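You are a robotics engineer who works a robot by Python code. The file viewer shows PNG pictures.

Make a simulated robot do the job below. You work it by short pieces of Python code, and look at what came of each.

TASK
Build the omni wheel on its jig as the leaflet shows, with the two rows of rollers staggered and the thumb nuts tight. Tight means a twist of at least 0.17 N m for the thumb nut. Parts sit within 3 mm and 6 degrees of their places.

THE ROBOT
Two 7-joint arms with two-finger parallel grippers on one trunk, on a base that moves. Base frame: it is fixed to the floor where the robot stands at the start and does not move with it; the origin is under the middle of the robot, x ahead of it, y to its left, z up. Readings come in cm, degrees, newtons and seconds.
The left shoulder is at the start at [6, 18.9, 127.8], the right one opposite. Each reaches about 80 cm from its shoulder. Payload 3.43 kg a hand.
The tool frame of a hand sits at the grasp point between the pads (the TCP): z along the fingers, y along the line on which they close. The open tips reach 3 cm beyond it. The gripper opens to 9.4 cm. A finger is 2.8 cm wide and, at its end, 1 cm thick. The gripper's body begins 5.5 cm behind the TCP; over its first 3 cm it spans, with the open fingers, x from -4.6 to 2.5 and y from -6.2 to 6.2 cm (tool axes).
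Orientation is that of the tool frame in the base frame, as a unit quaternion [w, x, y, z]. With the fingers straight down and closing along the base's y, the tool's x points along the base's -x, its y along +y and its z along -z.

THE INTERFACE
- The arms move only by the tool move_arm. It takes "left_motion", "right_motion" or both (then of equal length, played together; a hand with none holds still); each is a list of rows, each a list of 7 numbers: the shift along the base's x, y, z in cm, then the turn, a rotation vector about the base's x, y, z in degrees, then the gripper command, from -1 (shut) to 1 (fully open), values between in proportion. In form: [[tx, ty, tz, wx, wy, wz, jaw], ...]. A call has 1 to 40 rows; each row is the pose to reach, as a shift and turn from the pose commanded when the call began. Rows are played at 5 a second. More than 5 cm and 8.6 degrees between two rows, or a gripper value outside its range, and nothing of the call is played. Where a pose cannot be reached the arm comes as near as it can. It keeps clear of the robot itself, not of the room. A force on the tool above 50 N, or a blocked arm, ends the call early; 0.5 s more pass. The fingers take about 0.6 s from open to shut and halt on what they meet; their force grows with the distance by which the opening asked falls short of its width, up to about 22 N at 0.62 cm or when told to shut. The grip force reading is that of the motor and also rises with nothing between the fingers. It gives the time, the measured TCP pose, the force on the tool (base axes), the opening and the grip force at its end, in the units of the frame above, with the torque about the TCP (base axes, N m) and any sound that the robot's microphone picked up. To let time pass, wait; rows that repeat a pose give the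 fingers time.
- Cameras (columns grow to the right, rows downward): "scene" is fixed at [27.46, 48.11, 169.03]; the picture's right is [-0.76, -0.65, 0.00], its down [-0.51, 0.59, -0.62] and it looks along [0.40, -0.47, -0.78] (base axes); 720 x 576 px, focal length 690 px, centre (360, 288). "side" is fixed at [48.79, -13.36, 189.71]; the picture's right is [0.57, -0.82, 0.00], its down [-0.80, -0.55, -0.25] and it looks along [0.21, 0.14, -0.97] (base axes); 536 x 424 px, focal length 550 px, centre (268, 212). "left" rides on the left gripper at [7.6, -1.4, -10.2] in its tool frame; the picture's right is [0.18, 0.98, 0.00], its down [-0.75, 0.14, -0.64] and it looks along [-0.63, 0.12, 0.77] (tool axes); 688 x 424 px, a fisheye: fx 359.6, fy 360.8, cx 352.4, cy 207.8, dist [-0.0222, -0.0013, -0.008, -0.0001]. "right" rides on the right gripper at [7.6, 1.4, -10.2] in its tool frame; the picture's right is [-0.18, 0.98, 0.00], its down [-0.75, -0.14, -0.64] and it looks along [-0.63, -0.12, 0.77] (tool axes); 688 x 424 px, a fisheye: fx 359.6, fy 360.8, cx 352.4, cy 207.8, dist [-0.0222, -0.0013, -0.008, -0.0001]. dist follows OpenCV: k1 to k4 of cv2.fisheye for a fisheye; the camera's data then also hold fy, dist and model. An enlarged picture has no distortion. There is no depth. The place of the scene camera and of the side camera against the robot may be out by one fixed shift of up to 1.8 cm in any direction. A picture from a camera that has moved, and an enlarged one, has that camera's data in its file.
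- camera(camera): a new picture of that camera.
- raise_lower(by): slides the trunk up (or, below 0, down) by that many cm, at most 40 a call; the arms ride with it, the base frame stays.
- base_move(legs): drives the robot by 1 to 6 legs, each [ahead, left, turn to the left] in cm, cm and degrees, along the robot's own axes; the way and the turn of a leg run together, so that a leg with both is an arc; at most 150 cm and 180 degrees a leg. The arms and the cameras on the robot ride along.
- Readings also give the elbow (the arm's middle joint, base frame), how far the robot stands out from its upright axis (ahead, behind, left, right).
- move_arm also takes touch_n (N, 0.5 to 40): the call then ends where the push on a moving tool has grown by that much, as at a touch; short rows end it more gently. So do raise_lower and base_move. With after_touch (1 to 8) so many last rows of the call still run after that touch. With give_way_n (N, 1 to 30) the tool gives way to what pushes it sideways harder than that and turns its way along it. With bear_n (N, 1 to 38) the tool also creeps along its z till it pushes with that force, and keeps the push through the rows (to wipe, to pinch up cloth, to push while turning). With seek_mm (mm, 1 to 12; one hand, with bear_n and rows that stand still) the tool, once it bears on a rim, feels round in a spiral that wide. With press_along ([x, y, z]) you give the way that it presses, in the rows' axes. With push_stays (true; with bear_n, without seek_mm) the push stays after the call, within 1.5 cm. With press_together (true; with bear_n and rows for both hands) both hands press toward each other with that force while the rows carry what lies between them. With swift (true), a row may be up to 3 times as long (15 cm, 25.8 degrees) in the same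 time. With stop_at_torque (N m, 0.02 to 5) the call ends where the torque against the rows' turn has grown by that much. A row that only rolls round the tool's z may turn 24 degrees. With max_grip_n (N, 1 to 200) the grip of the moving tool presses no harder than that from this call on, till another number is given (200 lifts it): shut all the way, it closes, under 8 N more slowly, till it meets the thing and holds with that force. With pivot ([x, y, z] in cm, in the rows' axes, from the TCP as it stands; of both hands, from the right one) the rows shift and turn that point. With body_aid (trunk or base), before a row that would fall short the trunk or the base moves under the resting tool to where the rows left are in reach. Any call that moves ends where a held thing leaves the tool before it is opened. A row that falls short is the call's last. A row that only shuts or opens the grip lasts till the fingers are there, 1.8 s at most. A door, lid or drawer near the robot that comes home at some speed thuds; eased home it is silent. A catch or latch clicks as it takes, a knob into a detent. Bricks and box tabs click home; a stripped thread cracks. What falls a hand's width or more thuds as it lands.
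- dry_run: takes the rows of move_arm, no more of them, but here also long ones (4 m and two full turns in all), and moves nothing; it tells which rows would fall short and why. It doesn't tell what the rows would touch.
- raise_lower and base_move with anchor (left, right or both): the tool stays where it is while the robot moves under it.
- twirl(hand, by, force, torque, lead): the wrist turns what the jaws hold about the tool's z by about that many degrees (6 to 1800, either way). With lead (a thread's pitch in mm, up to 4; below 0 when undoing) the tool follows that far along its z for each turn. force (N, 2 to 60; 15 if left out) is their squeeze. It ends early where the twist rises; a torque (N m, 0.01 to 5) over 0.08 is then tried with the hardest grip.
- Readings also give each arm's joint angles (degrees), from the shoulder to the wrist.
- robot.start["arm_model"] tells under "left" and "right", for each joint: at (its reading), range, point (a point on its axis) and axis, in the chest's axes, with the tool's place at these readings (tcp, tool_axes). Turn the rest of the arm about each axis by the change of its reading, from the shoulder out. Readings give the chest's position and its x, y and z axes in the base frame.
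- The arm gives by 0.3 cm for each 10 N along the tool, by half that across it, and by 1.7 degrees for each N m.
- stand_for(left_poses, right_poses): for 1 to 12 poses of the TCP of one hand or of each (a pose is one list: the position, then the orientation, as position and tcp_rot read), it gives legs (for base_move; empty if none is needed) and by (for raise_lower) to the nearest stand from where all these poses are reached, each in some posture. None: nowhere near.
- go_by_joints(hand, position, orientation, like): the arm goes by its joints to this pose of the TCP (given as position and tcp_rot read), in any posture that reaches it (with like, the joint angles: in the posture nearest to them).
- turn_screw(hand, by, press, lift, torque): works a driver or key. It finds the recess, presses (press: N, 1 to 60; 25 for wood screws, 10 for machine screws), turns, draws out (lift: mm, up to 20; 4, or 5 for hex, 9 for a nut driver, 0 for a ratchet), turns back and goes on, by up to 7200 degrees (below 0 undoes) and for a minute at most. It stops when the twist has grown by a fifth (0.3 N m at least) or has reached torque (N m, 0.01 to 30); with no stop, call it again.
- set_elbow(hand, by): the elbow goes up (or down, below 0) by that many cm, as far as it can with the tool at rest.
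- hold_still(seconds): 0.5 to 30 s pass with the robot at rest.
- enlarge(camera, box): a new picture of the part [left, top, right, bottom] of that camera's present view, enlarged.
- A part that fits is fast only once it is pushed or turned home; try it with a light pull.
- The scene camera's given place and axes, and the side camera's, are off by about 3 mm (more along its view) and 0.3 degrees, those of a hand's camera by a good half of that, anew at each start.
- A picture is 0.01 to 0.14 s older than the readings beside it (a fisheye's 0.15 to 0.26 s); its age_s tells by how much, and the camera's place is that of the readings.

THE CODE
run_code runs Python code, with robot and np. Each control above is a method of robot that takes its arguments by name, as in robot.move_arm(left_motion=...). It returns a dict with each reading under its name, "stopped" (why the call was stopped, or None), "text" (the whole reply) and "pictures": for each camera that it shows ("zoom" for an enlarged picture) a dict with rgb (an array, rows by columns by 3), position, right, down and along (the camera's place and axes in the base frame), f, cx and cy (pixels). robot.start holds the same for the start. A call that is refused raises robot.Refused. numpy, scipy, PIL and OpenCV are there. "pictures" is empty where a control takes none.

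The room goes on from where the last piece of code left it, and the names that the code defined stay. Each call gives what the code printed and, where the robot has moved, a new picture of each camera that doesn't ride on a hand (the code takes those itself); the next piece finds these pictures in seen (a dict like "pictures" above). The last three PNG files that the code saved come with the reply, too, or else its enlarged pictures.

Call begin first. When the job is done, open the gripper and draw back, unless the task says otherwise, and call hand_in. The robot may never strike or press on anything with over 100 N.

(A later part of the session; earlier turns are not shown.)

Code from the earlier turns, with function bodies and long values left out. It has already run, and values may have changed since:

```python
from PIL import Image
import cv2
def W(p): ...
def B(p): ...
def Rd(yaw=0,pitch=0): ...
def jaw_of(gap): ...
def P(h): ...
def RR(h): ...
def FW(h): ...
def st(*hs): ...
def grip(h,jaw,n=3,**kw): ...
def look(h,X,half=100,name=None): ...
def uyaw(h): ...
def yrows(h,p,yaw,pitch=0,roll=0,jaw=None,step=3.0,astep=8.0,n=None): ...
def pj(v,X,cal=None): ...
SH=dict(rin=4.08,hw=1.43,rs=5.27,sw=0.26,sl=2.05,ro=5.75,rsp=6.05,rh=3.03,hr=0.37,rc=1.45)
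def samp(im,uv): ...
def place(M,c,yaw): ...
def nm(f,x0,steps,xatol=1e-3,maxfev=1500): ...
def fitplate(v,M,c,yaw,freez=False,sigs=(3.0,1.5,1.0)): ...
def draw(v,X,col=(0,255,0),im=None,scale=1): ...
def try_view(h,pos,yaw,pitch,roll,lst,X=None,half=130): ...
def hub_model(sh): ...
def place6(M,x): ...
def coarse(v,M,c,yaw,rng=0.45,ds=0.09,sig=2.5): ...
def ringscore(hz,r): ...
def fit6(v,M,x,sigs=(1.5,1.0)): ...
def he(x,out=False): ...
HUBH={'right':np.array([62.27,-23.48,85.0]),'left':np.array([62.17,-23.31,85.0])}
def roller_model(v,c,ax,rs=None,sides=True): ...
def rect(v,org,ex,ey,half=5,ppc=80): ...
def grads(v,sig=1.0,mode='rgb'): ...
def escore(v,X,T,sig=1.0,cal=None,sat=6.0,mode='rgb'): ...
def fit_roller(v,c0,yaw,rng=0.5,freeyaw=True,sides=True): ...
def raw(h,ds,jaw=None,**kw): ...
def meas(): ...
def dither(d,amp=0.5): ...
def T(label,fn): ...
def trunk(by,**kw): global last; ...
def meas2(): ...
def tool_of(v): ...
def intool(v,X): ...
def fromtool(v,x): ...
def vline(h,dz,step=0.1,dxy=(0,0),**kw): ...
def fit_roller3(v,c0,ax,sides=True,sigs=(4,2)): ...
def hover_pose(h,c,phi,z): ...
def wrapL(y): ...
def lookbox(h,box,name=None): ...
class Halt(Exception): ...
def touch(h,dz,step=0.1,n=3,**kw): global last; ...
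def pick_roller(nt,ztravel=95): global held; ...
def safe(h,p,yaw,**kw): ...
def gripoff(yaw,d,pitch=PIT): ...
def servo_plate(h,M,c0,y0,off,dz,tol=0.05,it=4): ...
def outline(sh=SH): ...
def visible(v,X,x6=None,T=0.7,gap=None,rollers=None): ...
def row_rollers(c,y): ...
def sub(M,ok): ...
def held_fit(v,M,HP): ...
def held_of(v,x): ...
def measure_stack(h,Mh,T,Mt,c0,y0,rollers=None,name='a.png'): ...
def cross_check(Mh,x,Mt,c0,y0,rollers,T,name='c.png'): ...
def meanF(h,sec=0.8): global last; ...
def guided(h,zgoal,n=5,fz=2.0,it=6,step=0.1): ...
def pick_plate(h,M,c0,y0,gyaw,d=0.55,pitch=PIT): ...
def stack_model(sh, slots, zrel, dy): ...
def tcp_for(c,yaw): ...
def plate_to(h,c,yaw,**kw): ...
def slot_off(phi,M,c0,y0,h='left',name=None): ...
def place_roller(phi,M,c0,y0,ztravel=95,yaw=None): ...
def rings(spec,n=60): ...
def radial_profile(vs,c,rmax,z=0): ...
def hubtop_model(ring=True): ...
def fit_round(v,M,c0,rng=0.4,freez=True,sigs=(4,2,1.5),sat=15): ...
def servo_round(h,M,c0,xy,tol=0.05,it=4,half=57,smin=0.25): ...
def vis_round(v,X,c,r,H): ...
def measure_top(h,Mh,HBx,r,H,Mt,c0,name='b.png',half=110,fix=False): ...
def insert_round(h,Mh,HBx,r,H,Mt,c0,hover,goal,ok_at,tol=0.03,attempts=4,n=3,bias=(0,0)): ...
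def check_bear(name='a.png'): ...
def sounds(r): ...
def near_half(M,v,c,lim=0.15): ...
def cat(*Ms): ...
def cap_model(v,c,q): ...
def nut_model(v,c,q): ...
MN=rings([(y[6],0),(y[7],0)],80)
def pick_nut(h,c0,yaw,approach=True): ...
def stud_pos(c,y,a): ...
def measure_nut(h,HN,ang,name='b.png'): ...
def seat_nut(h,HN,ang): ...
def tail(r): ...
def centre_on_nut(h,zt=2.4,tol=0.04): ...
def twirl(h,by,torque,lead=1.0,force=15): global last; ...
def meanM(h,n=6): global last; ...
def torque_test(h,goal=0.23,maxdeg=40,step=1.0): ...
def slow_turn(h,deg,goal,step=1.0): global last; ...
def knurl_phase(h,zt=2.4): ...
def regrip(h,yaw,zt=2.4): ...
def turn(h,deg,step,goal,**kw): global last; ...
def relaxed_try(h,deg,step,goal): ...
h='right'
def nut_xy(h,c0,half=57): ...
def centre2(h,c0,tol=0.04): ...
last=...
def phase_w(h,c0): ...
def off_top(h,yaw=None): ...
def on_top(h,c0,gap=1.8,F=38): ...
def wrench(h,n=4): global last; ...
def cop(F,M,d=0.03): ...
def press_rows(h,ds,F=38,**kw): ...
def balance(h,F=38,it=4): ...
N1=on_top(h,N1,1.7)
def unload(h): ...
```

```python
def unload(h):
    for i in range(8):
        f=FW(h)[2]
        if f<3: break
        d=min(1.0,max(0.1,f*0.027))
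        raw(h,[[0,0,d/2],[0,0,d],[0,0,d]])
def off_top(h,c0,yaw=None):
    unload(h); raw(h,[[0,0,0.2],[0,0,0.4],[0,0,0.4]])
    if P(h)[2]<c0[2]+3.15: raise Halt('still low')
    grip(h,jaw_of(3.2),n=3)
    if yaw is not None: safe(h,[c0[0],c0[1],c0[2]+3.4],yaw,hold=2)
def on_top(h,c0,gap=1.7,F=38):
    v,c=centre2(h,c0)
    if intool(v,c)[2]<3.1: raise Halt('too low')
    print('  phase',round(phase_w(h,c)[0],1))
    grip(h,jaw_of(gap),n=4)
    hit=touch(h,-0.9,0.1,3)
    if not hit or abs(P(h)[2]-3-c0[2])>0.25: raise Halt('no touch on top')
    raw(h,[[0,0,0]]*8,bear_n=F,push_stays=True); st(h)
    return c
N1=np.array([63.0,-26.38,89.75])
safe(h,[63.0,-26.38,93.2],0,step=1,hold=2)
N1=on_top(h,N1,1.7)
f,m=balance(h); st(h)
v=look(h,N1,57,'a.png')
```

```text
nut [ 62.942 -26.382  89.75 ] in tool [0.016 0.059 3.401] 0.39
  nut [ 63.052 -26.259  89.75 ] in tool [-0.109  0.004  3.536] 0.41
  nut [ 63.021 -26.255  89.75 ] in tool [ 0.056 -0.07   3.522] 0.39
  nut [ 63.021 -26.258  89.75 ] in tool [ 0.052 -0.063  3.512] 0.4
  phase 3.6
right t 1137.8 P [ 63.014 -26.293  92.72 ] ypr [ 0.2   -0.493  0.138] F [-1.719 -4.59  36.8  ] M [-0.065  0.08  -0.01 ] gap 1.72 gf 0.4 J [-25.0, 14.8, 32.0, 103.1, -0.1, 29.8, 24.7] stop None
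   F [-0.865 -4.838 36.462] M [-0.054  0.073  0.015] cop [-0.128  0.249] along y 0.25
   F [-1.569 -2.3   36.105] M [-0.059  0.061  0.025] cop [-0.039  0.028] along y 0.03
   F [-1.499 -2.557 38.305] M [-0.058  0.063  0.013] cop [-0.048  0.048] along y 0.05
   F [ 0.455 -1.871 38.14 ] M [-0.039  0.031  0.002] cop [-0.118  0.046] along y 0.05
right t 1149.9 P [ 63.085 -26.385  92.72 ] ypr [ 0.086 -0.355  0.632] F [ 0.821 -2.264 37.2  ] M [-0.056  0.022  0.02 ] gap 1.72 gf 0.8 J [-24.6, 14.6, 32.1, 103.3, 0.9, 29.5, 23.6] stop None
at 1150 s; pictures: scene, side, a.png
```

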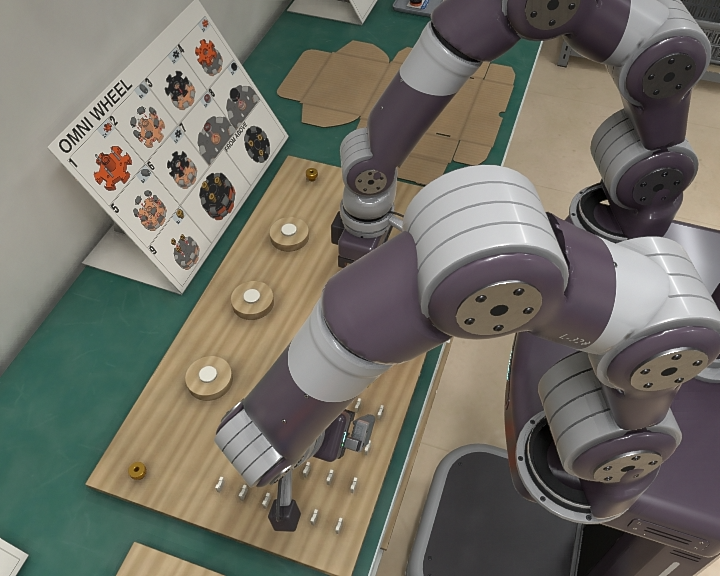

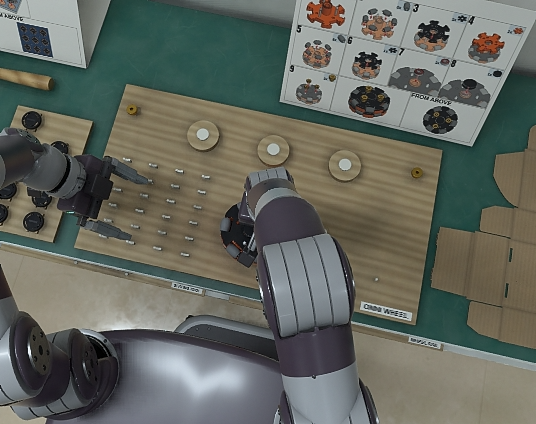

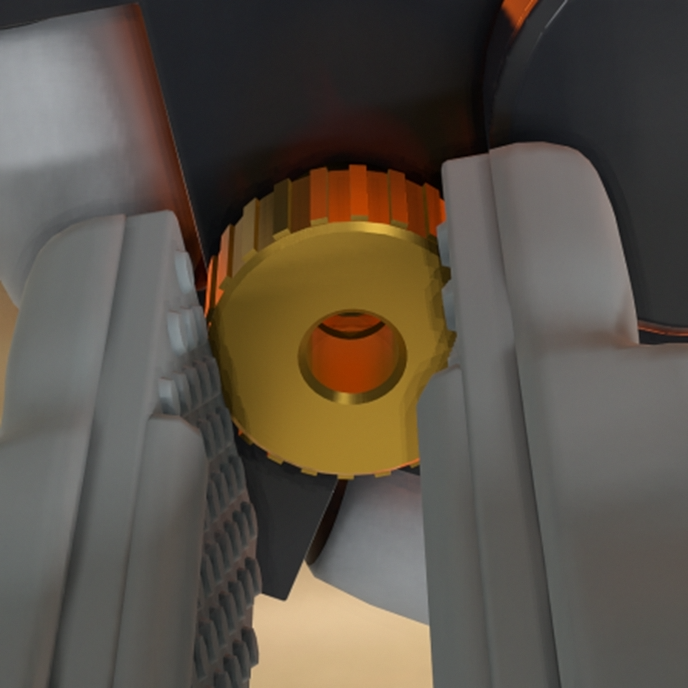

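```python
def steps(h,n,deg,rows=2,F=38,goal=None):
    out=[]
    for i in range(n):
        kw={} if goal is None else dict(stop_at_torque=goal)
        raw(h,[[0,0,0,0,0,-deg*k/rows] for k in range(1,rows+1)],bear_n=F,push_stays=True,**kw)
        f=FW(h);m=W(last[h+'_moment']);c=cop(f,m)
        print('  t',last['time'],'yaw %.1f'%uyaw(h),'Mz %.2f'%m[2],'F',f,'cop y %.2f x %.2f'%(c@RR(h)[:2,1],c@RR(h)[:2,0]),'gap',last[h+'_finger_gap'],sounds(last))
        out.append(m[2])
        if last['stopped'] or m[2]>0.27: break
    return out
o=steps(h,8,3.0)
v=look(h,N1,57,'a.png'); print(phase_w(h,N1)[0])
```

```text
t 1150.6 yaw -2.1 Mz 0.17 F [-0.22  -1.635 37.9  ] cop y 0.12 x 0.10 gap 1.71 []
  t 1151.3 yaw -5.5 Mz 0.13 F [ 0.06  -2.284 38.2  ] cop y 0.14 x 0.09 gap 1.71 []
  t 1152.0 yaw -8.4 Mz 0.15 F [ 0.135 -2.637 38.8  ] cop y 0.11 x 0.09 gap 1.71 []
  t 1152.7 yaw -11.6 Mz 0.15 F [-1.686 -2.343 37.9  ] cop y 0.00 x 0.10 gap 1.71 []
  t 1153.5 yaw -14.5 Mz 0.11 F [ 0.597 -1.744 36.8  ] cop y -0.17 x 0.15 gap 1.74 []
  t 1154.2 yaw -17.3 Mz 0.17 F [ 0.801 -1.503 39.   ] cop y -0.25 x 0.02 gap 1.74 []
  t 1154.9 yaw -20.3 Mz 0.12 F [ 0.15  -0.705 38.9  ] cop y -0.26 x 0.06 gap 1.74 []
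  t 1155.6 yaw -23.3 Mz 0.12 F [ 0.709 -2.004 38.   ] cop y -0.19 x -0.03 gap 1.73 []
13.245447596715648
at 1156 s; pictures: scene, side, a.png
```

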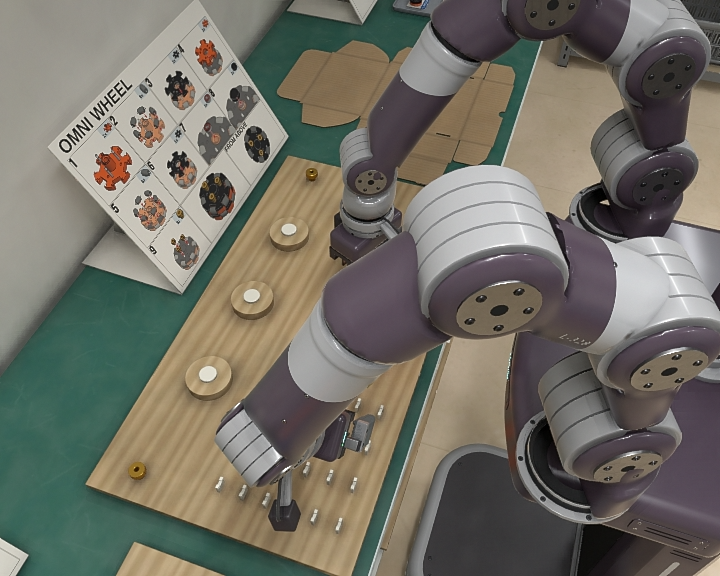

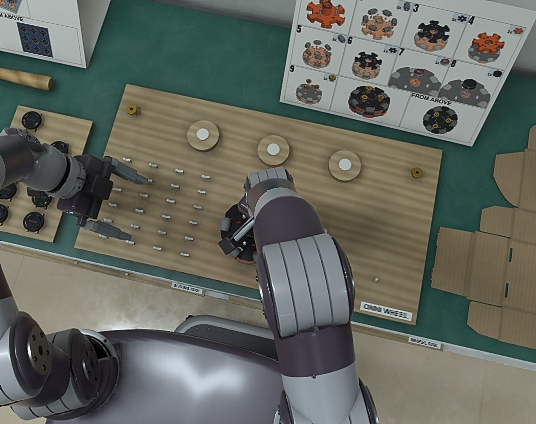

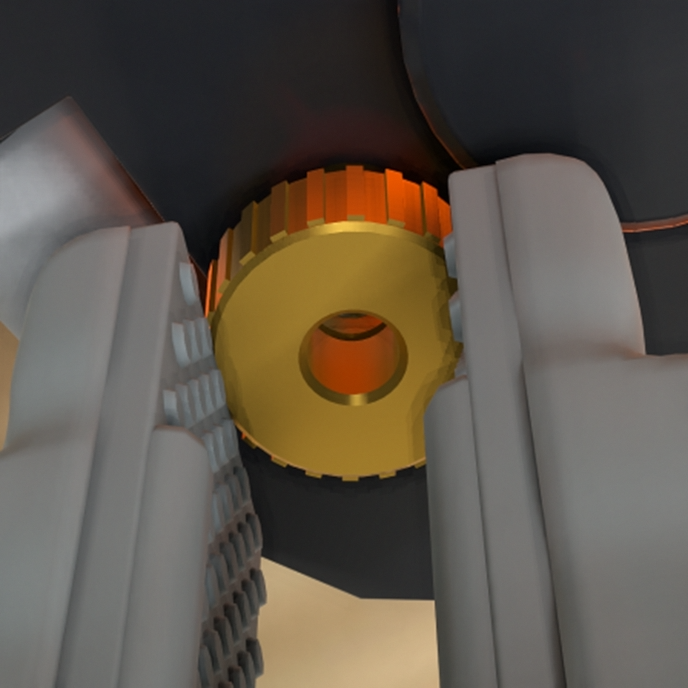

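```python
def phase_t(h,c0):
    v=look(h,c0,57)
    c,s=fit_round(v,sub(MN,visible(v,MN[0]+c0,gap=last[h+'_finger_gap']+0.1)),np.array(c0,float),0.25,False)
    R=tool_of(v)[1];a0=np.arctan2(R[1,0],R[0,0]);a=a0+np.radians(np.arange(-38,38,0.25));g=cv2.GaussianBlur(v['rgb'].astype(np.float32),(0,0),1.0)
    sig=0
    for dz in (0.25,0.4,0.55):
        X=c+np.c_[1.07*np.cos(a),1.07*np.sin(a),-dz+0*a]
        u=samp(g,pj(v,X)).sum(1);sig=sig+np.abs(np.gradient(u))
    z=np.sum((sig-sig.mean())*np.hanning(len(a))*np.exp(1j*24*a))
    return (np.degrees(np.angle(z))/24)%15,intool(v,c),v
ims=[]
p,t,v=phase_t(h,N1);print('ph %.1f'%p,t);ims.append(v['rgb'][120:300,180:520])
for i in range(6):
    steps(h,1,3.0); p,t,v=phase_t(h,N1);print('     ph %.1f'%p,t);ims.append(v['rgb'][120:300,180:520])
Image.fromarray(np.vstack(ims)).save('a.png')
```

```text
ph 13.0 [ 0.088 -0.003  2.958]
  t 1156.3 yaw -26.5 Mz 0.07 F [ 1.267 -2.226 35.8  ] cop y -0.16 x 0.13 gap 1.74 []
     ph 12.2 [ 0.076 -0.009  3.015]
  t 1157.4 yaw -29.7 Mz -0.04 F [-0.827 -5.052 38.7  ] cop y 0.25 x 0.25 gap 1.09 []
     ph 14.3 [ 0.03  -0.033  2.945]
  t 1158.5 yaw -32.3 Mz 0.12 F [ 1.767 -1.78  38.2  ] cop y -0.28 x 0.21 gap 1.52 []
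     ph 13.3 [0.08  0.005 2.88 ]
  t 1159.2 yaw -35.4 Mz 0.14 F [ 1.933 -1.092 38.4  ] cop y -0.45 x 0.31 gap 1.61 []
     ph 13.3 [ 0.045 -0.023  2.993]
  t 1159.8 yaw -38.4 Mz 0.16 F [ 1.375 -0.332 37.   ] cop y -0.42 x 0.13 gap 1.62 []
     ph 14.3 [ 0.137 -0.019  2.882]
  t 1160.8 yaw -41.7 Mz 0.12 F [ 0.318 -1.095 38.3  ] cop y -0.39 x 0.06 gap 1.64 []
     ph 3.8 [ 0.126 -0.029  2.951]
at 1161 s; pictures: scene, side, a.png
```

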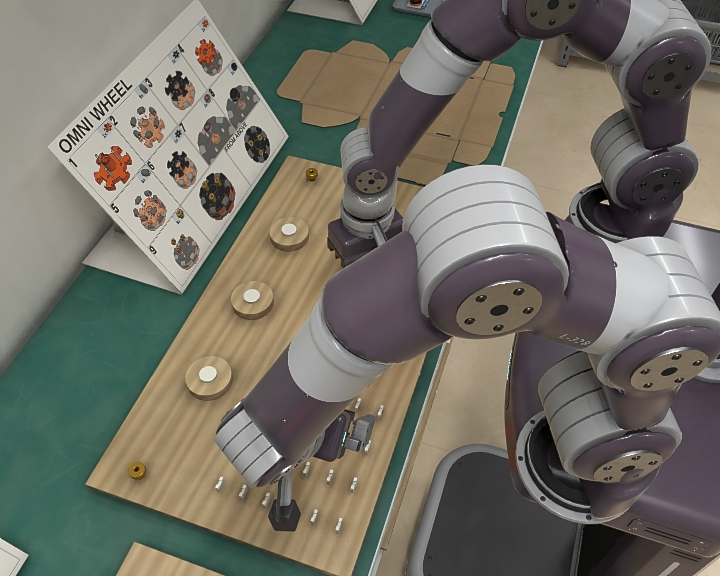

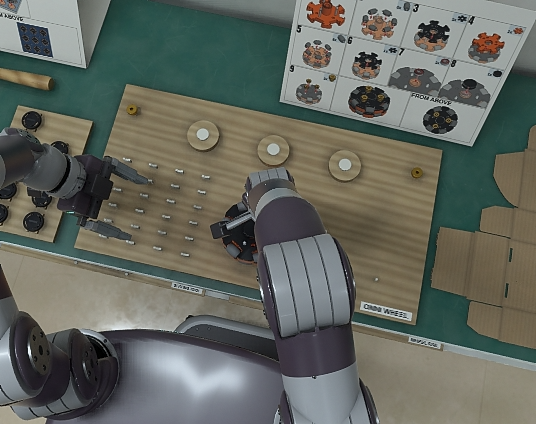

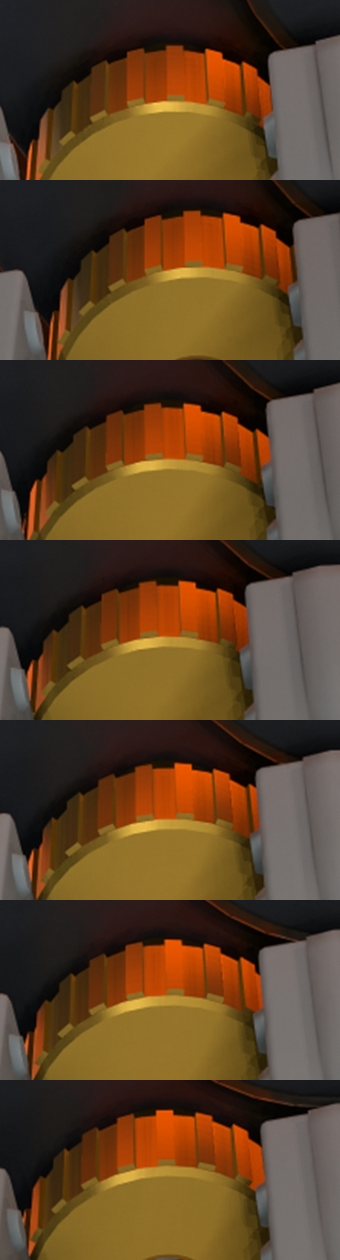

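```python
off_top(h,N1,0)
safe(h,[N1[0],N1[1],93.6],0,hold=2)
for g in (0.02,0.03,0.045,0.06):
    for rep in range(2):
        s=turn(h,20,1.0,g); safe(h,[N1[0],N1[1],93.6],0,hold=2)
def teeth(h,c0,lim=45):
    v=look(h,c0,50)
    c,s=fit_round(v,sub(MN,visible(v,MN[0]+c0,gap=last[h+'_finger_gap']+0.1)),np.array(c0,float),0.25,False)
    R=tool_of(v)[1];a0=np.arctan2(R[1,0],R[0,0])+np.pi+np.radians(10 if h=='right' else -10)*0
    a=a0+np.radians(np.arange(-lim,lim,0.25));g=cv2.GaussianBlur(v['rgb'].astype(np.float32),(0,0),0.8)
    rs=np.arange(0.94,1.18,0.005)
    S=np.array([samp(g,pj(v,c+np.c_[r*np.cos(a),r*np.sin(a),-0.06+0*a])) for r in rs])
    y=S[...,0]-S[...,2]; y0=np.median(y[:6],0); m=np.clip(y/np.maximum(y0,1),0,1).sum(0)
    m=m-cv2.GaussianBlur(m[None].astype(np.float32),(0,0),30)[0]
    z=np.sum(m*np.hanning(len(a))*np.exp(1j*24*a))
    return (np.degrees(np.angle(z))/24)%15,abs(z)/len(a),S
ims=[]
for yw in (0,-4,-8,-12,-30,0):
    safe(h,[N1[0],N1[1],93.2],yw,hold=2); p,q,S=teeth(h,N1); print(yw,'ph %.2f q %.2f'%(p,q)); ims.append(S)
Image.fromarray(np.vstack(ims).astype(np.uint8)).resize((720,600)).save('a.png')
```

```text
step 1.0 goal 0.02 turned -20.0 M [0.022 0.002 0.   ] F [ 0.038 -0.446  0.3  ] gap 3.14 gf 0.0 [] | stop: None
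  step 1.0 goal 0.02 turned -19.6 M [ 0.009 -0.004  0.02 ] F [-0.631  0.036  0.5  ] gap 3.14 gf 0.1 [] | stop: None
  step 1.0 goal 0.03 turned -20.0 M [ 0.009 -0.058  0.01 ] F [-0.224  0.52   0.2  ] gap 3.14 gf 0.0 [] | stop: None
  step 1.0 goal 0.03 turned -20.3 M [-0.013 -0.006 -0.02 ] F [ 0.685  0.911 -0.5  ] gap 3.14 gf 0.1 [] | stop: None
  step 1.0 goal 0.045 turned -20.3 M [-0.02  -0.024  0.02 ] F [ 1.208 -0.481 -0.9  ] gap 3.14 gf 0.1 [] | stop: None
  step 1.0 goal 0.045 turned -19.8 M [ 0.02   0.024 -0.01 ] F [-0.669  0.482 -0.1  ] gap 3.14 gf 0.1 [] | stop: None
  step 1.0 goal 0.06 turned -20.1 M [-0.004 -0.009  0.02 ] F [-0.057  0.668  0.3  ] gap 3.14 gf 0.0 [] | stop: None
  step 1.0 goal 0.06 turned -20.0 M [-0.032  0.002  0.   ] F [-0.353 -0.075  0.1  ] gap 3.14 gf 0.1 [] | stop: None
0 ph 8.18 q 0.83
-4 ph 7.72 q 0.97
-8 ph 8.79 q 1.20
-12 ph 9.62 q 0.74
-30 ph 7.89 q 0.93
0 ph 8.62 q 0.80
at 1216 s; pictures: scene, side, a.png
```

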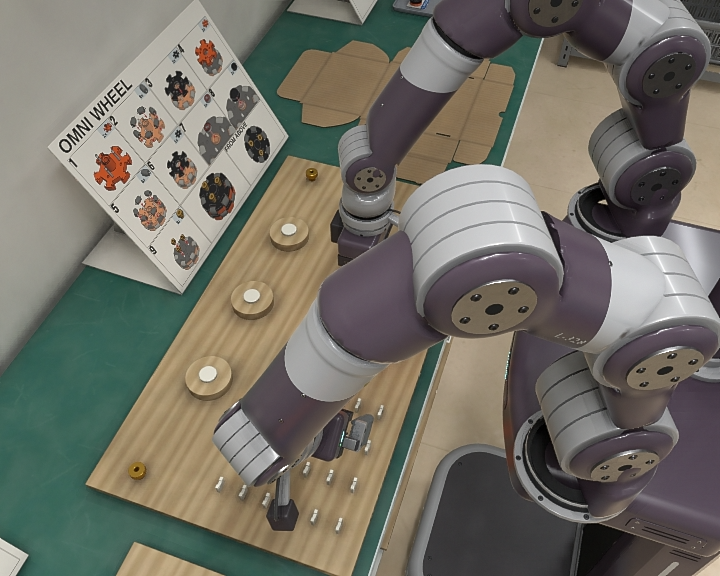

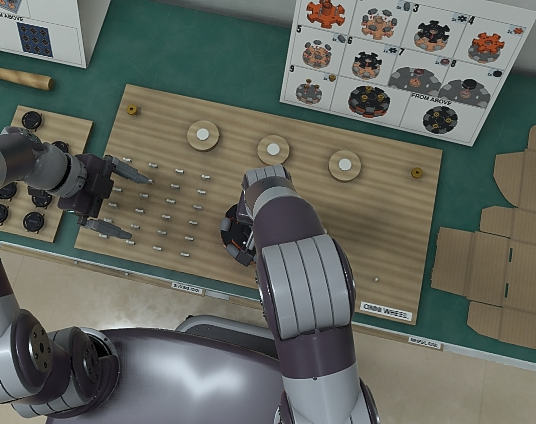

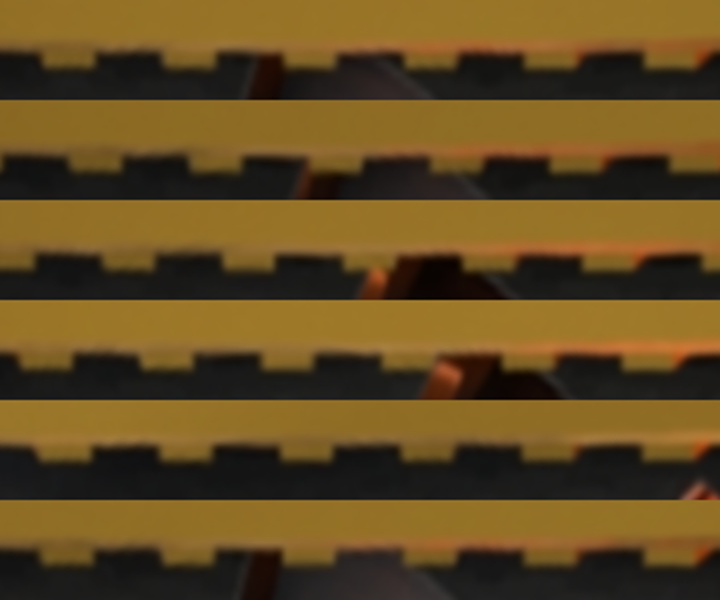

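```python
def teeth(h,c0,lim=45):
    v=look(h,c0,50)
    c,s=fit_round(v,sub(MN,visible(v,MN[0]+c0,gap=last[h+'_finger_gap']+0.1)),np.array(c0,float),0.25,False)
    R=tool_of(v)[1];a0=np.arctan2(R[1,0],R[0,0])+np.pi
    a=a0+np.radians(np.arange(-lim,lim,0.25));g=cv2.GaussianBlur(v['rgb'].astype(np.float32),(0,0),0.8)
    rs=np.arange(0.92,1.10,0.005)
    S=np.array([samp(g,pj(v,c+np.c_[r*np.cos(a),r*np.sin(a),-0.06+0*a])) for r in rs])
    y=np.minimum(S[...,1],S[...,0])-S[...,2]; y0=np.median(y[:6]); m=np.clip(y/max(y0,1)*1.6-0.3,0,1).sum(0)
    m=m-cv2.GaussianBlur(m[None].astype(np.float32),(0,0),30)[0]
    z=np.sum(m*np.hanning(len(a))*np.exp(1j*24*a))
    return round((np.degrees(np.angle(z))/24)%15,2),round(abs(z)/len(a),2)
print(teeth(h,N1))
safe(h,[N1[0],N1[1],93.2],30,hold=2); print(teeth(h,N1))
print('free air, fast:'); turn(h,72,24,0.03)
def side_on(h,c0,yaw,zt=2.35):
    grip(h,jaw_of(3.2),n=3)
    safe(h,[c0[0],c0[1],c0[2]+zt],yaw,hold=2)
    v,c=centre2(h,c0,0.05); print('  teeth',teeth(h,c))
    grip(h,-1,n=4,max_grip_n=200)
    f,m=wrench(h,2); print('  F',f,'M',m,'z',P(h)[2])
    return c
N1=side_on(h,N1,30)
s=turn(h,72,24,0.19)
grip(h,jaw_of(3.2),n=3); print(teeth(h,N1))
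```

```text
(np.float64(8.89), np.float64(1.16))
(np.float64(9.07), np.float64(1.16))
free air, fast:
  step 24 goal 0.03 turned -72.1 M [-0.006  0.013 -0.01 ] F [0.946 0.484 0.1  ] gap 3.14 gf 0.0 [] | stop: None
  nut [ 62.926 -26.27   89.75 ] in tool [-0.096 -0.019  2.313] 0.55
  nut [ 63.061 -26.309  89.75 ] in tool [-0.026 -0.04   2.355] 0.54
  teeth (np.float64(8.45), np.float64(1.07))
  F [-0.67   1.02   0.495] M [-0.008 -0.034  0.04 ] z 92.13
  step 24 goal 0.19 turned -71.6 M [ 0.041 -0.059  0.13 ] F [-0.016 -1.393  2.5  ] gap 2.08 gf 21.9 [] | stop: None
(np.float64(6.67), np.float64(1.15))
at 1226 s; pictures: scene, side, 1568_zoom.png, 1569_zoom.png, 1575_zoom.png
```

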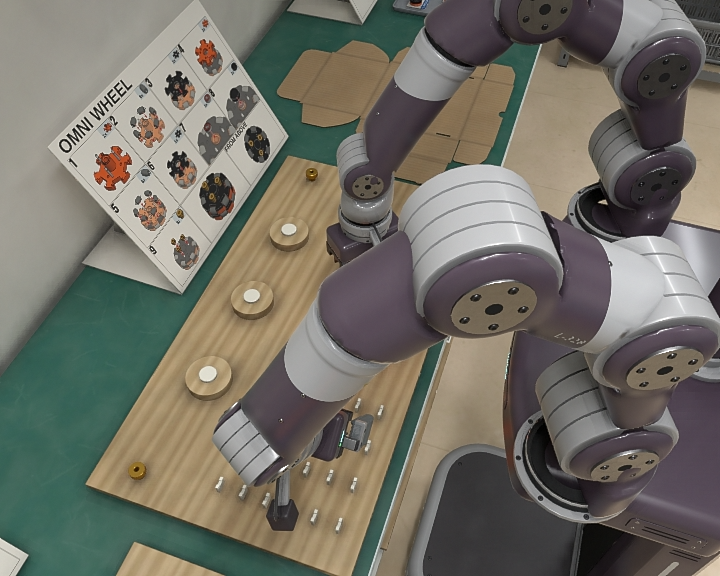

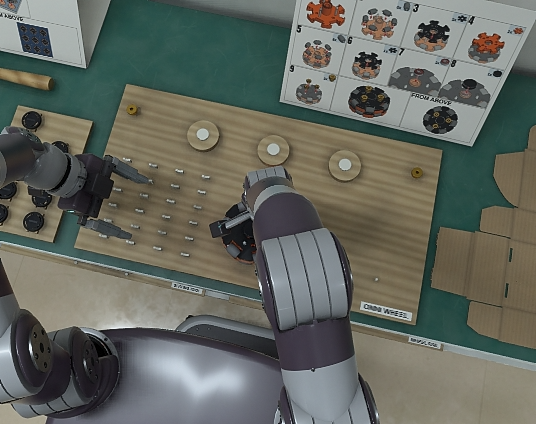

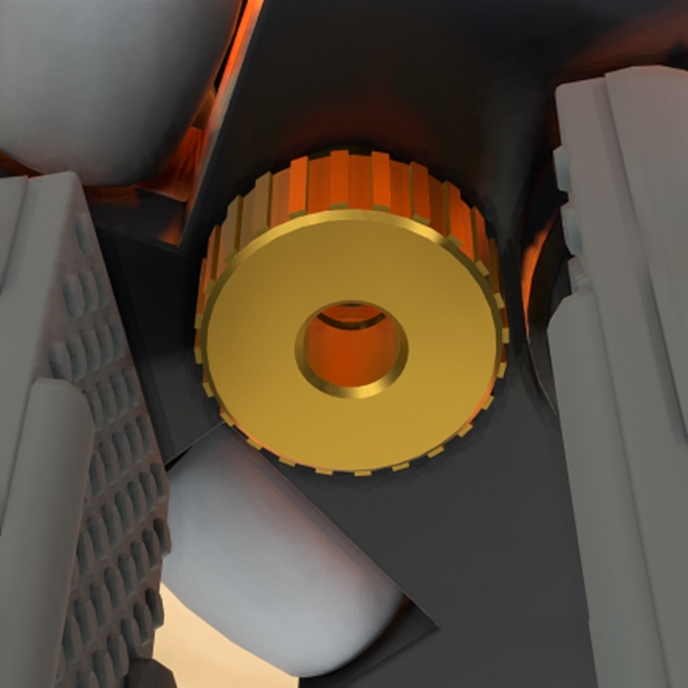

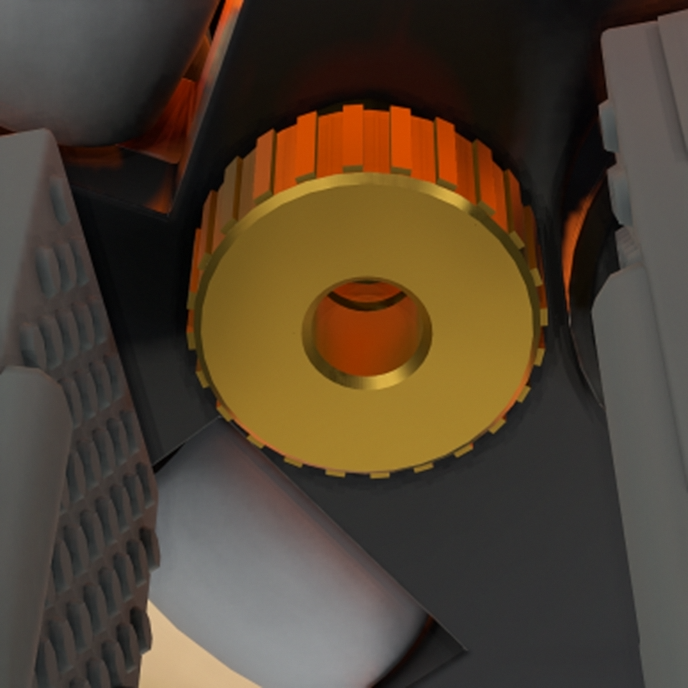

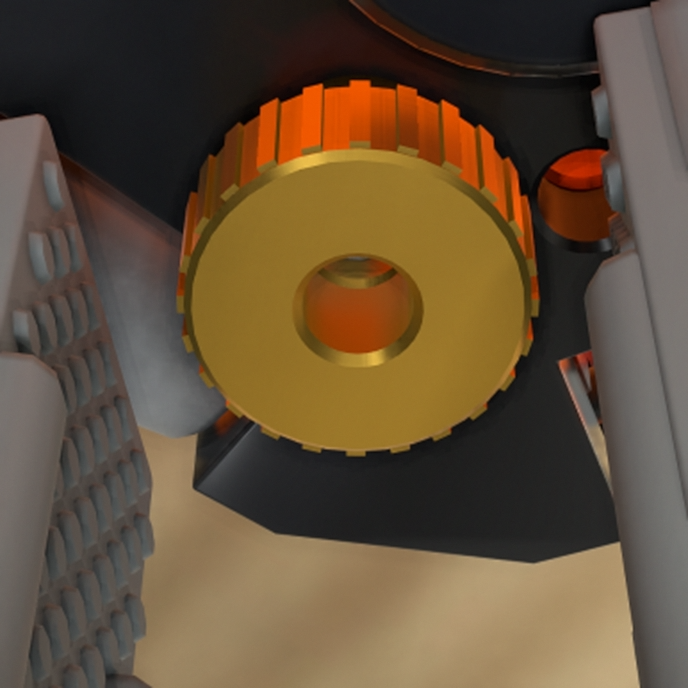

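```python
raw(h,[[0,0,1],[0,0,2.5],[0,0,4],[0,0,4]]); st('right','left')
print(robot.start.keys())
print(robot.start['arm_model']['right'])
```

```text
right t 1226.8 P [ 62.993 -26.209  96.02 ] ypr [-42.208   0.297  -0.287] F [-0.688  0.704 -0.4  ] M [-0.005 -0.041  0.01 ] gap 3.13 gf 0.1 J [-25.1, 11.0, 29.4, 103.7, 0.2, 36.1, 67.0] stop None
left t 1226.8 P [60.03  -0.878 96.94 ] ypr [-89.992 -35.053  -0.279] F [ 0.279 -0.111  0.3  ] M [0.022 0.002 0.03 ] gap 9.39 gf 0.0 J [26.4, 6.4, 38.0, 106.4, 39.4, 54.0, -147.0] stop None
dict_keys(['stopped', 'text', 'time', 'left_position', 'left_tcp_rot', 'left_contact_force', 'left_moment', 'left_finger_gap', 'left_grasp_force', 'left_joint angles', 'left_elbow', 'right_position', 'right_tcp_rot', 'right_contact_force', 'right_moment', 'right_finger_gap', 'right_grasp_force', 'right_joint angles', 'right_elbow', 'trunk travel left (down, up)', 'robot x, y, heading', 'stands out', 'chest position', 'chest axes', 'pictures', 'arm_model'])
{'at': [-26.1, 9.92, 13.96, 117.86, 0.0, 38.28, 26.09], 'range': [[-129.0, 129.0], [-18.0, 155.0], [-26.0, 95.0], [2.0, 147.0], [-164.0, 164.0], [-115.0, 55.0], [-172.0, 172.0]], 'point': [[5.88, -18.94, -9.96], [5.87, -18.95, 0.04], [8.31, -17.75, 15.68], [16.92, -13.54, 28.8], [24.18, -9.98, 24.16], [34.43, -4.96, 9.74], [34.43, -4.96, 2.74]], 'axis': [[0.001, 0.0005, -1.0], [-0.4399, 0.898, 0.0], [-0.4399, 0.898, 0.0], [-0.4399, 0.898, 0.0], [0.557, 0.2729, -0.7844], [-0.4399, 0.898, 0.0], [0.0009, 0.0005, -1.0]], 'slides': [False, False, False, False, False, False, False], 'tcp': [34.45, -4.95, -10.76], 'tool_axes': [[-1.0, -0.0001, -0.0009], [-0.0001, 1.0, 0.0005], [0.0009, 0.0005, -1.0]]}
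at 1227 s; pictures: scene, side
```

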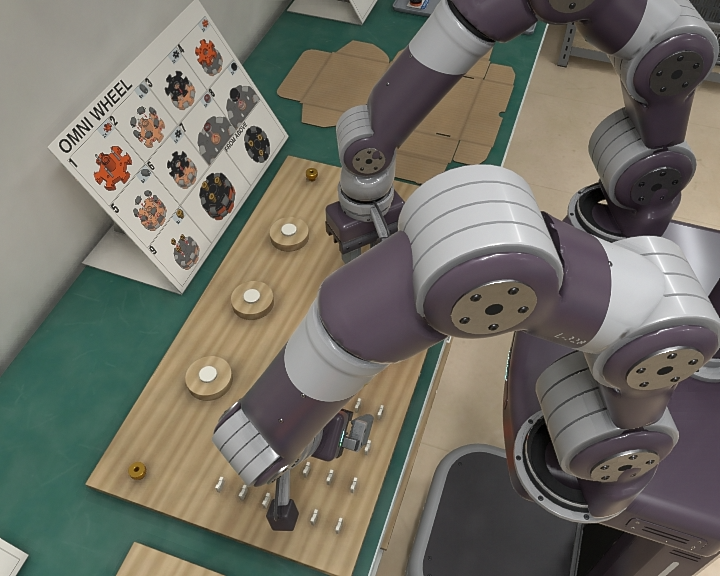

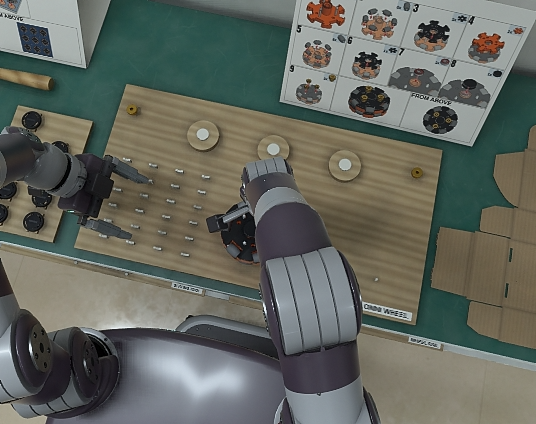

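```python
def tip_pose(c,psi,th,r,dz=0.0):
    # hand comes from azimuth psi, tilted th from the vertical; centre of the fingertips' end lies r from the nut's axis
    yaw=psi-180; R=Rd(yaw,-th); u=np.array([np.cos(np.radians(psi)),np.sin(np.radians(psi)),0])
    return np.array(c,float)+u*r+[0,0,dz]-3.0*R[:,2]
def wrapy(h,y):
    lo=-200 if h=='left' else -150
    return (y-lo)%360+lo
def dry2(c,psiL,th,rs,dz=-0.6):
    M={}
    for hh,psi in (('left',psiL),('right',psiL-180)):
        yaw=wrapy(hh,psi-180)
        rows=yrows(hh,tip_pose(c,psi,th,10,5),yaw,-th,jaw=-1,n=6)
        for r in rs: rows+=yrows(hh,tip_pose(c,psi,th,r,dz),yaw,-th,jaw=-1,n=1)
        M[hh+'_motion']=rows
    return robot.dry_run(**M)['text']
for psiL in (90,60,40,15,120,150,170):
    print(psiL,dry2(N1,psiL,35,[5,4,3,2.5,2.2,2.0,1.8,1.6,1.4])[:700]);print()
```

```text
90 every row is in reach

60 left hand would fall short: row 5, 6, 7 (row 5: joint 6 at its end (1 is at the shoulder); short by 2.9 cm and 4.0 degrees; another posture of the arm reaches the last pose; with body_aid the robot looks for a place from which the rows are in reach)

40 left hand would fall short: row 3, 4, 5, 6, 7, 8, 9, 10, 11, 12, 13, 14, 15 (row 3: joint 6 at its end (1 is at the shoulder); short by 2.7 cm and 6.0 degrees; another posture of the arm reaches the last pose; with body_aid the robot looks for a place from which the rows are in reach)
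right hand would fall short: row 5, 6, 7, 8, 9, 10, 11, 12, 13, 14, 15 (row 5: joint 2 at its end (1 is at the shoulder); short by 1.8 cm and 14.0 degrees; another posture of the arm reaches the last pose; with body_aid the robot looks for a place from which the rows are in reach)

15 left hand would fall short: row 2, 3, 4, 5, 6, 7, 8, 9, 10, 11, 12, 13, 14, 15 (row 2: joint 6 at its end (1 is at the shoulder); short by 2.1 cm and 6.0 degrees; another posture of the arm reaches the last pose; with body_aid the robot looks for a place from which the rows are in reach)
right hand would fall short: row 6, 7, 8, 9, 10, 11, 12, 13, 14, 15 (row 6: the arm would meet the robot's body; short by 2.1 cm and 12.0 degrees; another posture of the arm reaches the last pose; with body_aid the robot looks for a place from which the rows are in reach)

120 right hand would fall short: row 6, 7 (row 6: joint 6 at its end (1 is at the shoulder); short by 1.1 cm and 15.0 degrees; another posture of the arm reaches the last pose; with body_aid the robot looks for a place from which the rows are in reach)

150 left hand would fall short: row 5, 6, 7, 8, 9, 10, 11, 12, 13, 14, 15 (row 5: the arm would meet the robot's body; short by 0.4 cm and 1.0 degrees; another posture of the arm reaches the last pose; with body_aid the robot looks for a place from which the rows are in reach)
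right hand would fall short: row 5, 6, 7, 8, 9, 10, 11, 12, 13, 14, 15 (row 5: joint 6 at its end (1 is at the shoulder); short by 0.5 cm and 8.0 degrees; another posture of the arm reaches the last pose; with body_aid the robot looks for a place from which the rows are in reach)

170 left hand would fall short: row 4, 5, 6, 7, 8, 9, 10, 11, 12, 13, 14, 15 (row 4: the arm would meet the robot's body; short by 0.7 cm and 2.0 degrees; another posture of the arm reaches the last pose; with body_aid the robot looks for a place from which the rows are in reach)
right hand would fall short: row 5, 6, 7, 8, 9, 10, 11, 12, 13, 14, 15 (row 5: joint 6 at its end (1 is at the shoulder); short by 1.2 cm and 22.0 degrees; no clear posture reaches the last pose from here; it does with the base 10.0 cm ahead and 0.0 to the left; it does with the tool turned by [12.0, 2.0, -9.0] degrees about the base axes; with body_aid the robot looks for a place from which the rows are in reach)
at 1227 s; pictures: scene, side
```

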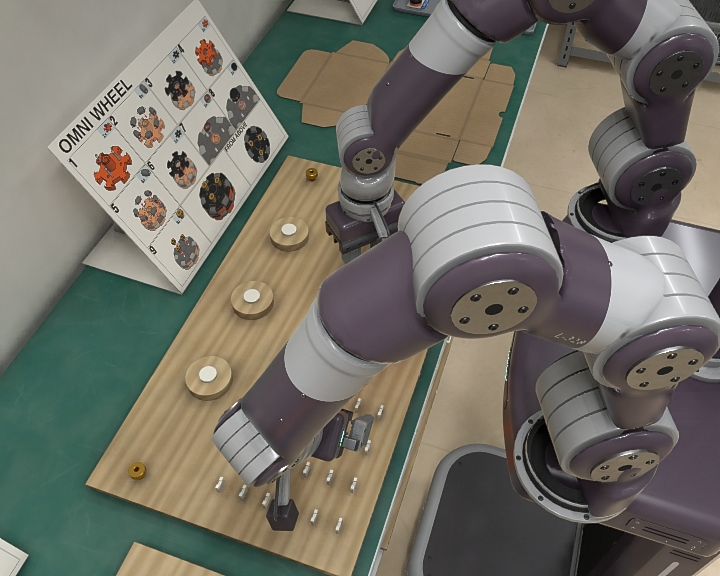

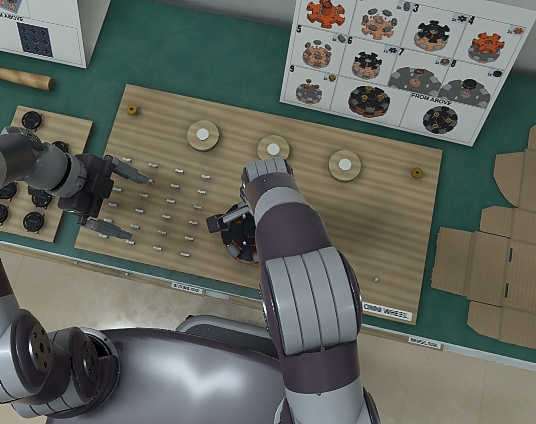

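```python
h='right'
safe(h,[66,-34,97],-15,hold=0)
HN=pick_nut(h,[82.31,-53.25,83.4],-15); st(h)
```

```text
round [ 82.386 -53.118  83.418] 0.38 free [ 82.377 -53.114  83.436] err [ 0.043  0.176 -4.074]
  round [ 82.51  -53.158  83.375] 0.37 free [ 82.522 -53.163  83.351] err [ 0.031 -0.072 -4.058]
  nut in tool [-0.041 -0.137  2.503] 0.4
  nut in tool [-0.028 -0.067  2.396] 0.39
right t 1238.4 P [ 82.262 -53.056  85.84 ] ypr [-14.934   0.236  -0.101] F [ 0.296  0.743 -0.3  ] M [0.004 0.009 0.01 ] gap 2.12 gf 14.4 J [13.4, 58.0, 13.3, 60.6, 0.1, 48.2, 1.3] stop None
held nut [-0.036 -0.053  2.446] 0.4074951806216465
Traceback (most recent call last):
  File "code108", line 3, in <module>
    HN=pick_nut(h,[82.31,-53.25,83.4],-15); st(h)
  File "code78", line 23, in pick_nut
    safe(h,[P(h)[0],P(h)[1],96],yaw,hold=0)
    ~~~~^^^^^^^^^^^^^^^^^^^^^^^^^^^^^^^^^^^
  File "code37", line 9, in safe
    if 'every row' not in t: raise Halt('reach: '+t[:300])
                             ^^^^^^^^^^^^^^^^^^^^^^^^^^^^^
Halt: reach: right hand would fall short: row 3 (row 3: joint 6 at its end (1 is at the shoulder); short by 1.0 cm and 0.0 degrees; the last pose is in reach with the trunk moved by 5.0 cm; with body_aid the robot looks for a place from which the rows are in reach)
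at 1240 s; pictures: scene, side, a.png
```

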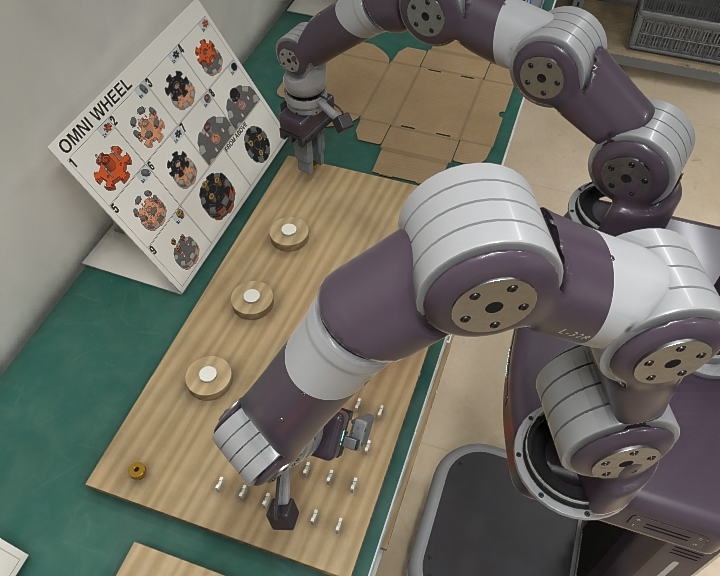

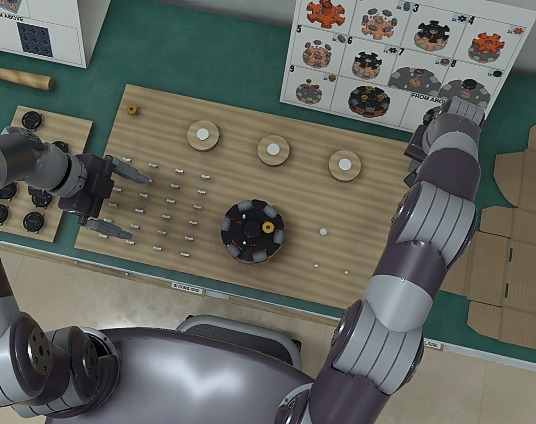

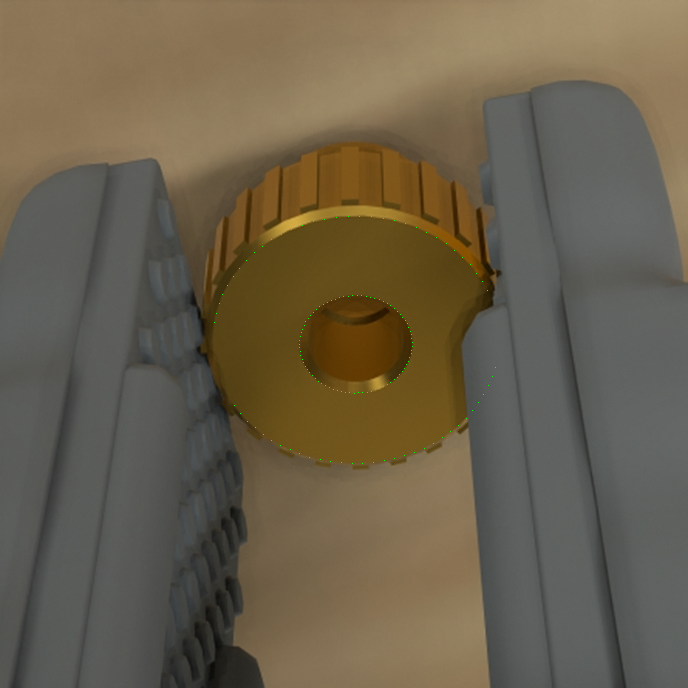

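```python
HN=np.array([-0.036,-0.053,2.43])
safe(h,[P(h)[0]-1,P(h)[1]+1,92],-15,hold=0)
safe(h,[68,-40,97],10,hold=0)
safe(h,[63,-32,98],100,hold=0)
ang=165;yaw=165
p=stud_pos(HUBH[h]+[0,0,SH['hz']],0,ang)-Rd(yaw)@HN; print(p)
safe(h,p+[0,0,6.5],yaw); safe(h,p+[0,0,4.5],yaw); safe(h,p+[0,0,2.6],yaw,step=1,hold=2)
v,ch,sp=measure_nut(h,HN,ang); st(h)
v2=look('left',np.array([60,-22.7,89.5]),50,'a.png')
```

```text
[ 59.393 -22.764  91.181]
  wheel [ 62.194 -23.512  88.4  ] -0.93 0.63 | stud - nut top [-0.019  0.112 -2.695]
right t 1249.9 P [ 59.452 -22.884  93.92 ] ypr [164.838   0.      0.   ] F [ 1.002  0.355 -0.5  ] M [0.022 0.002 0.   ] gap 2.12 gf 14.4 J [-33.2, 13.0, 29.7, 108.2, 0.1, 29.0, -131.9] stop None
at 1250 s; pictures: scene, side, b.png, a.png
```

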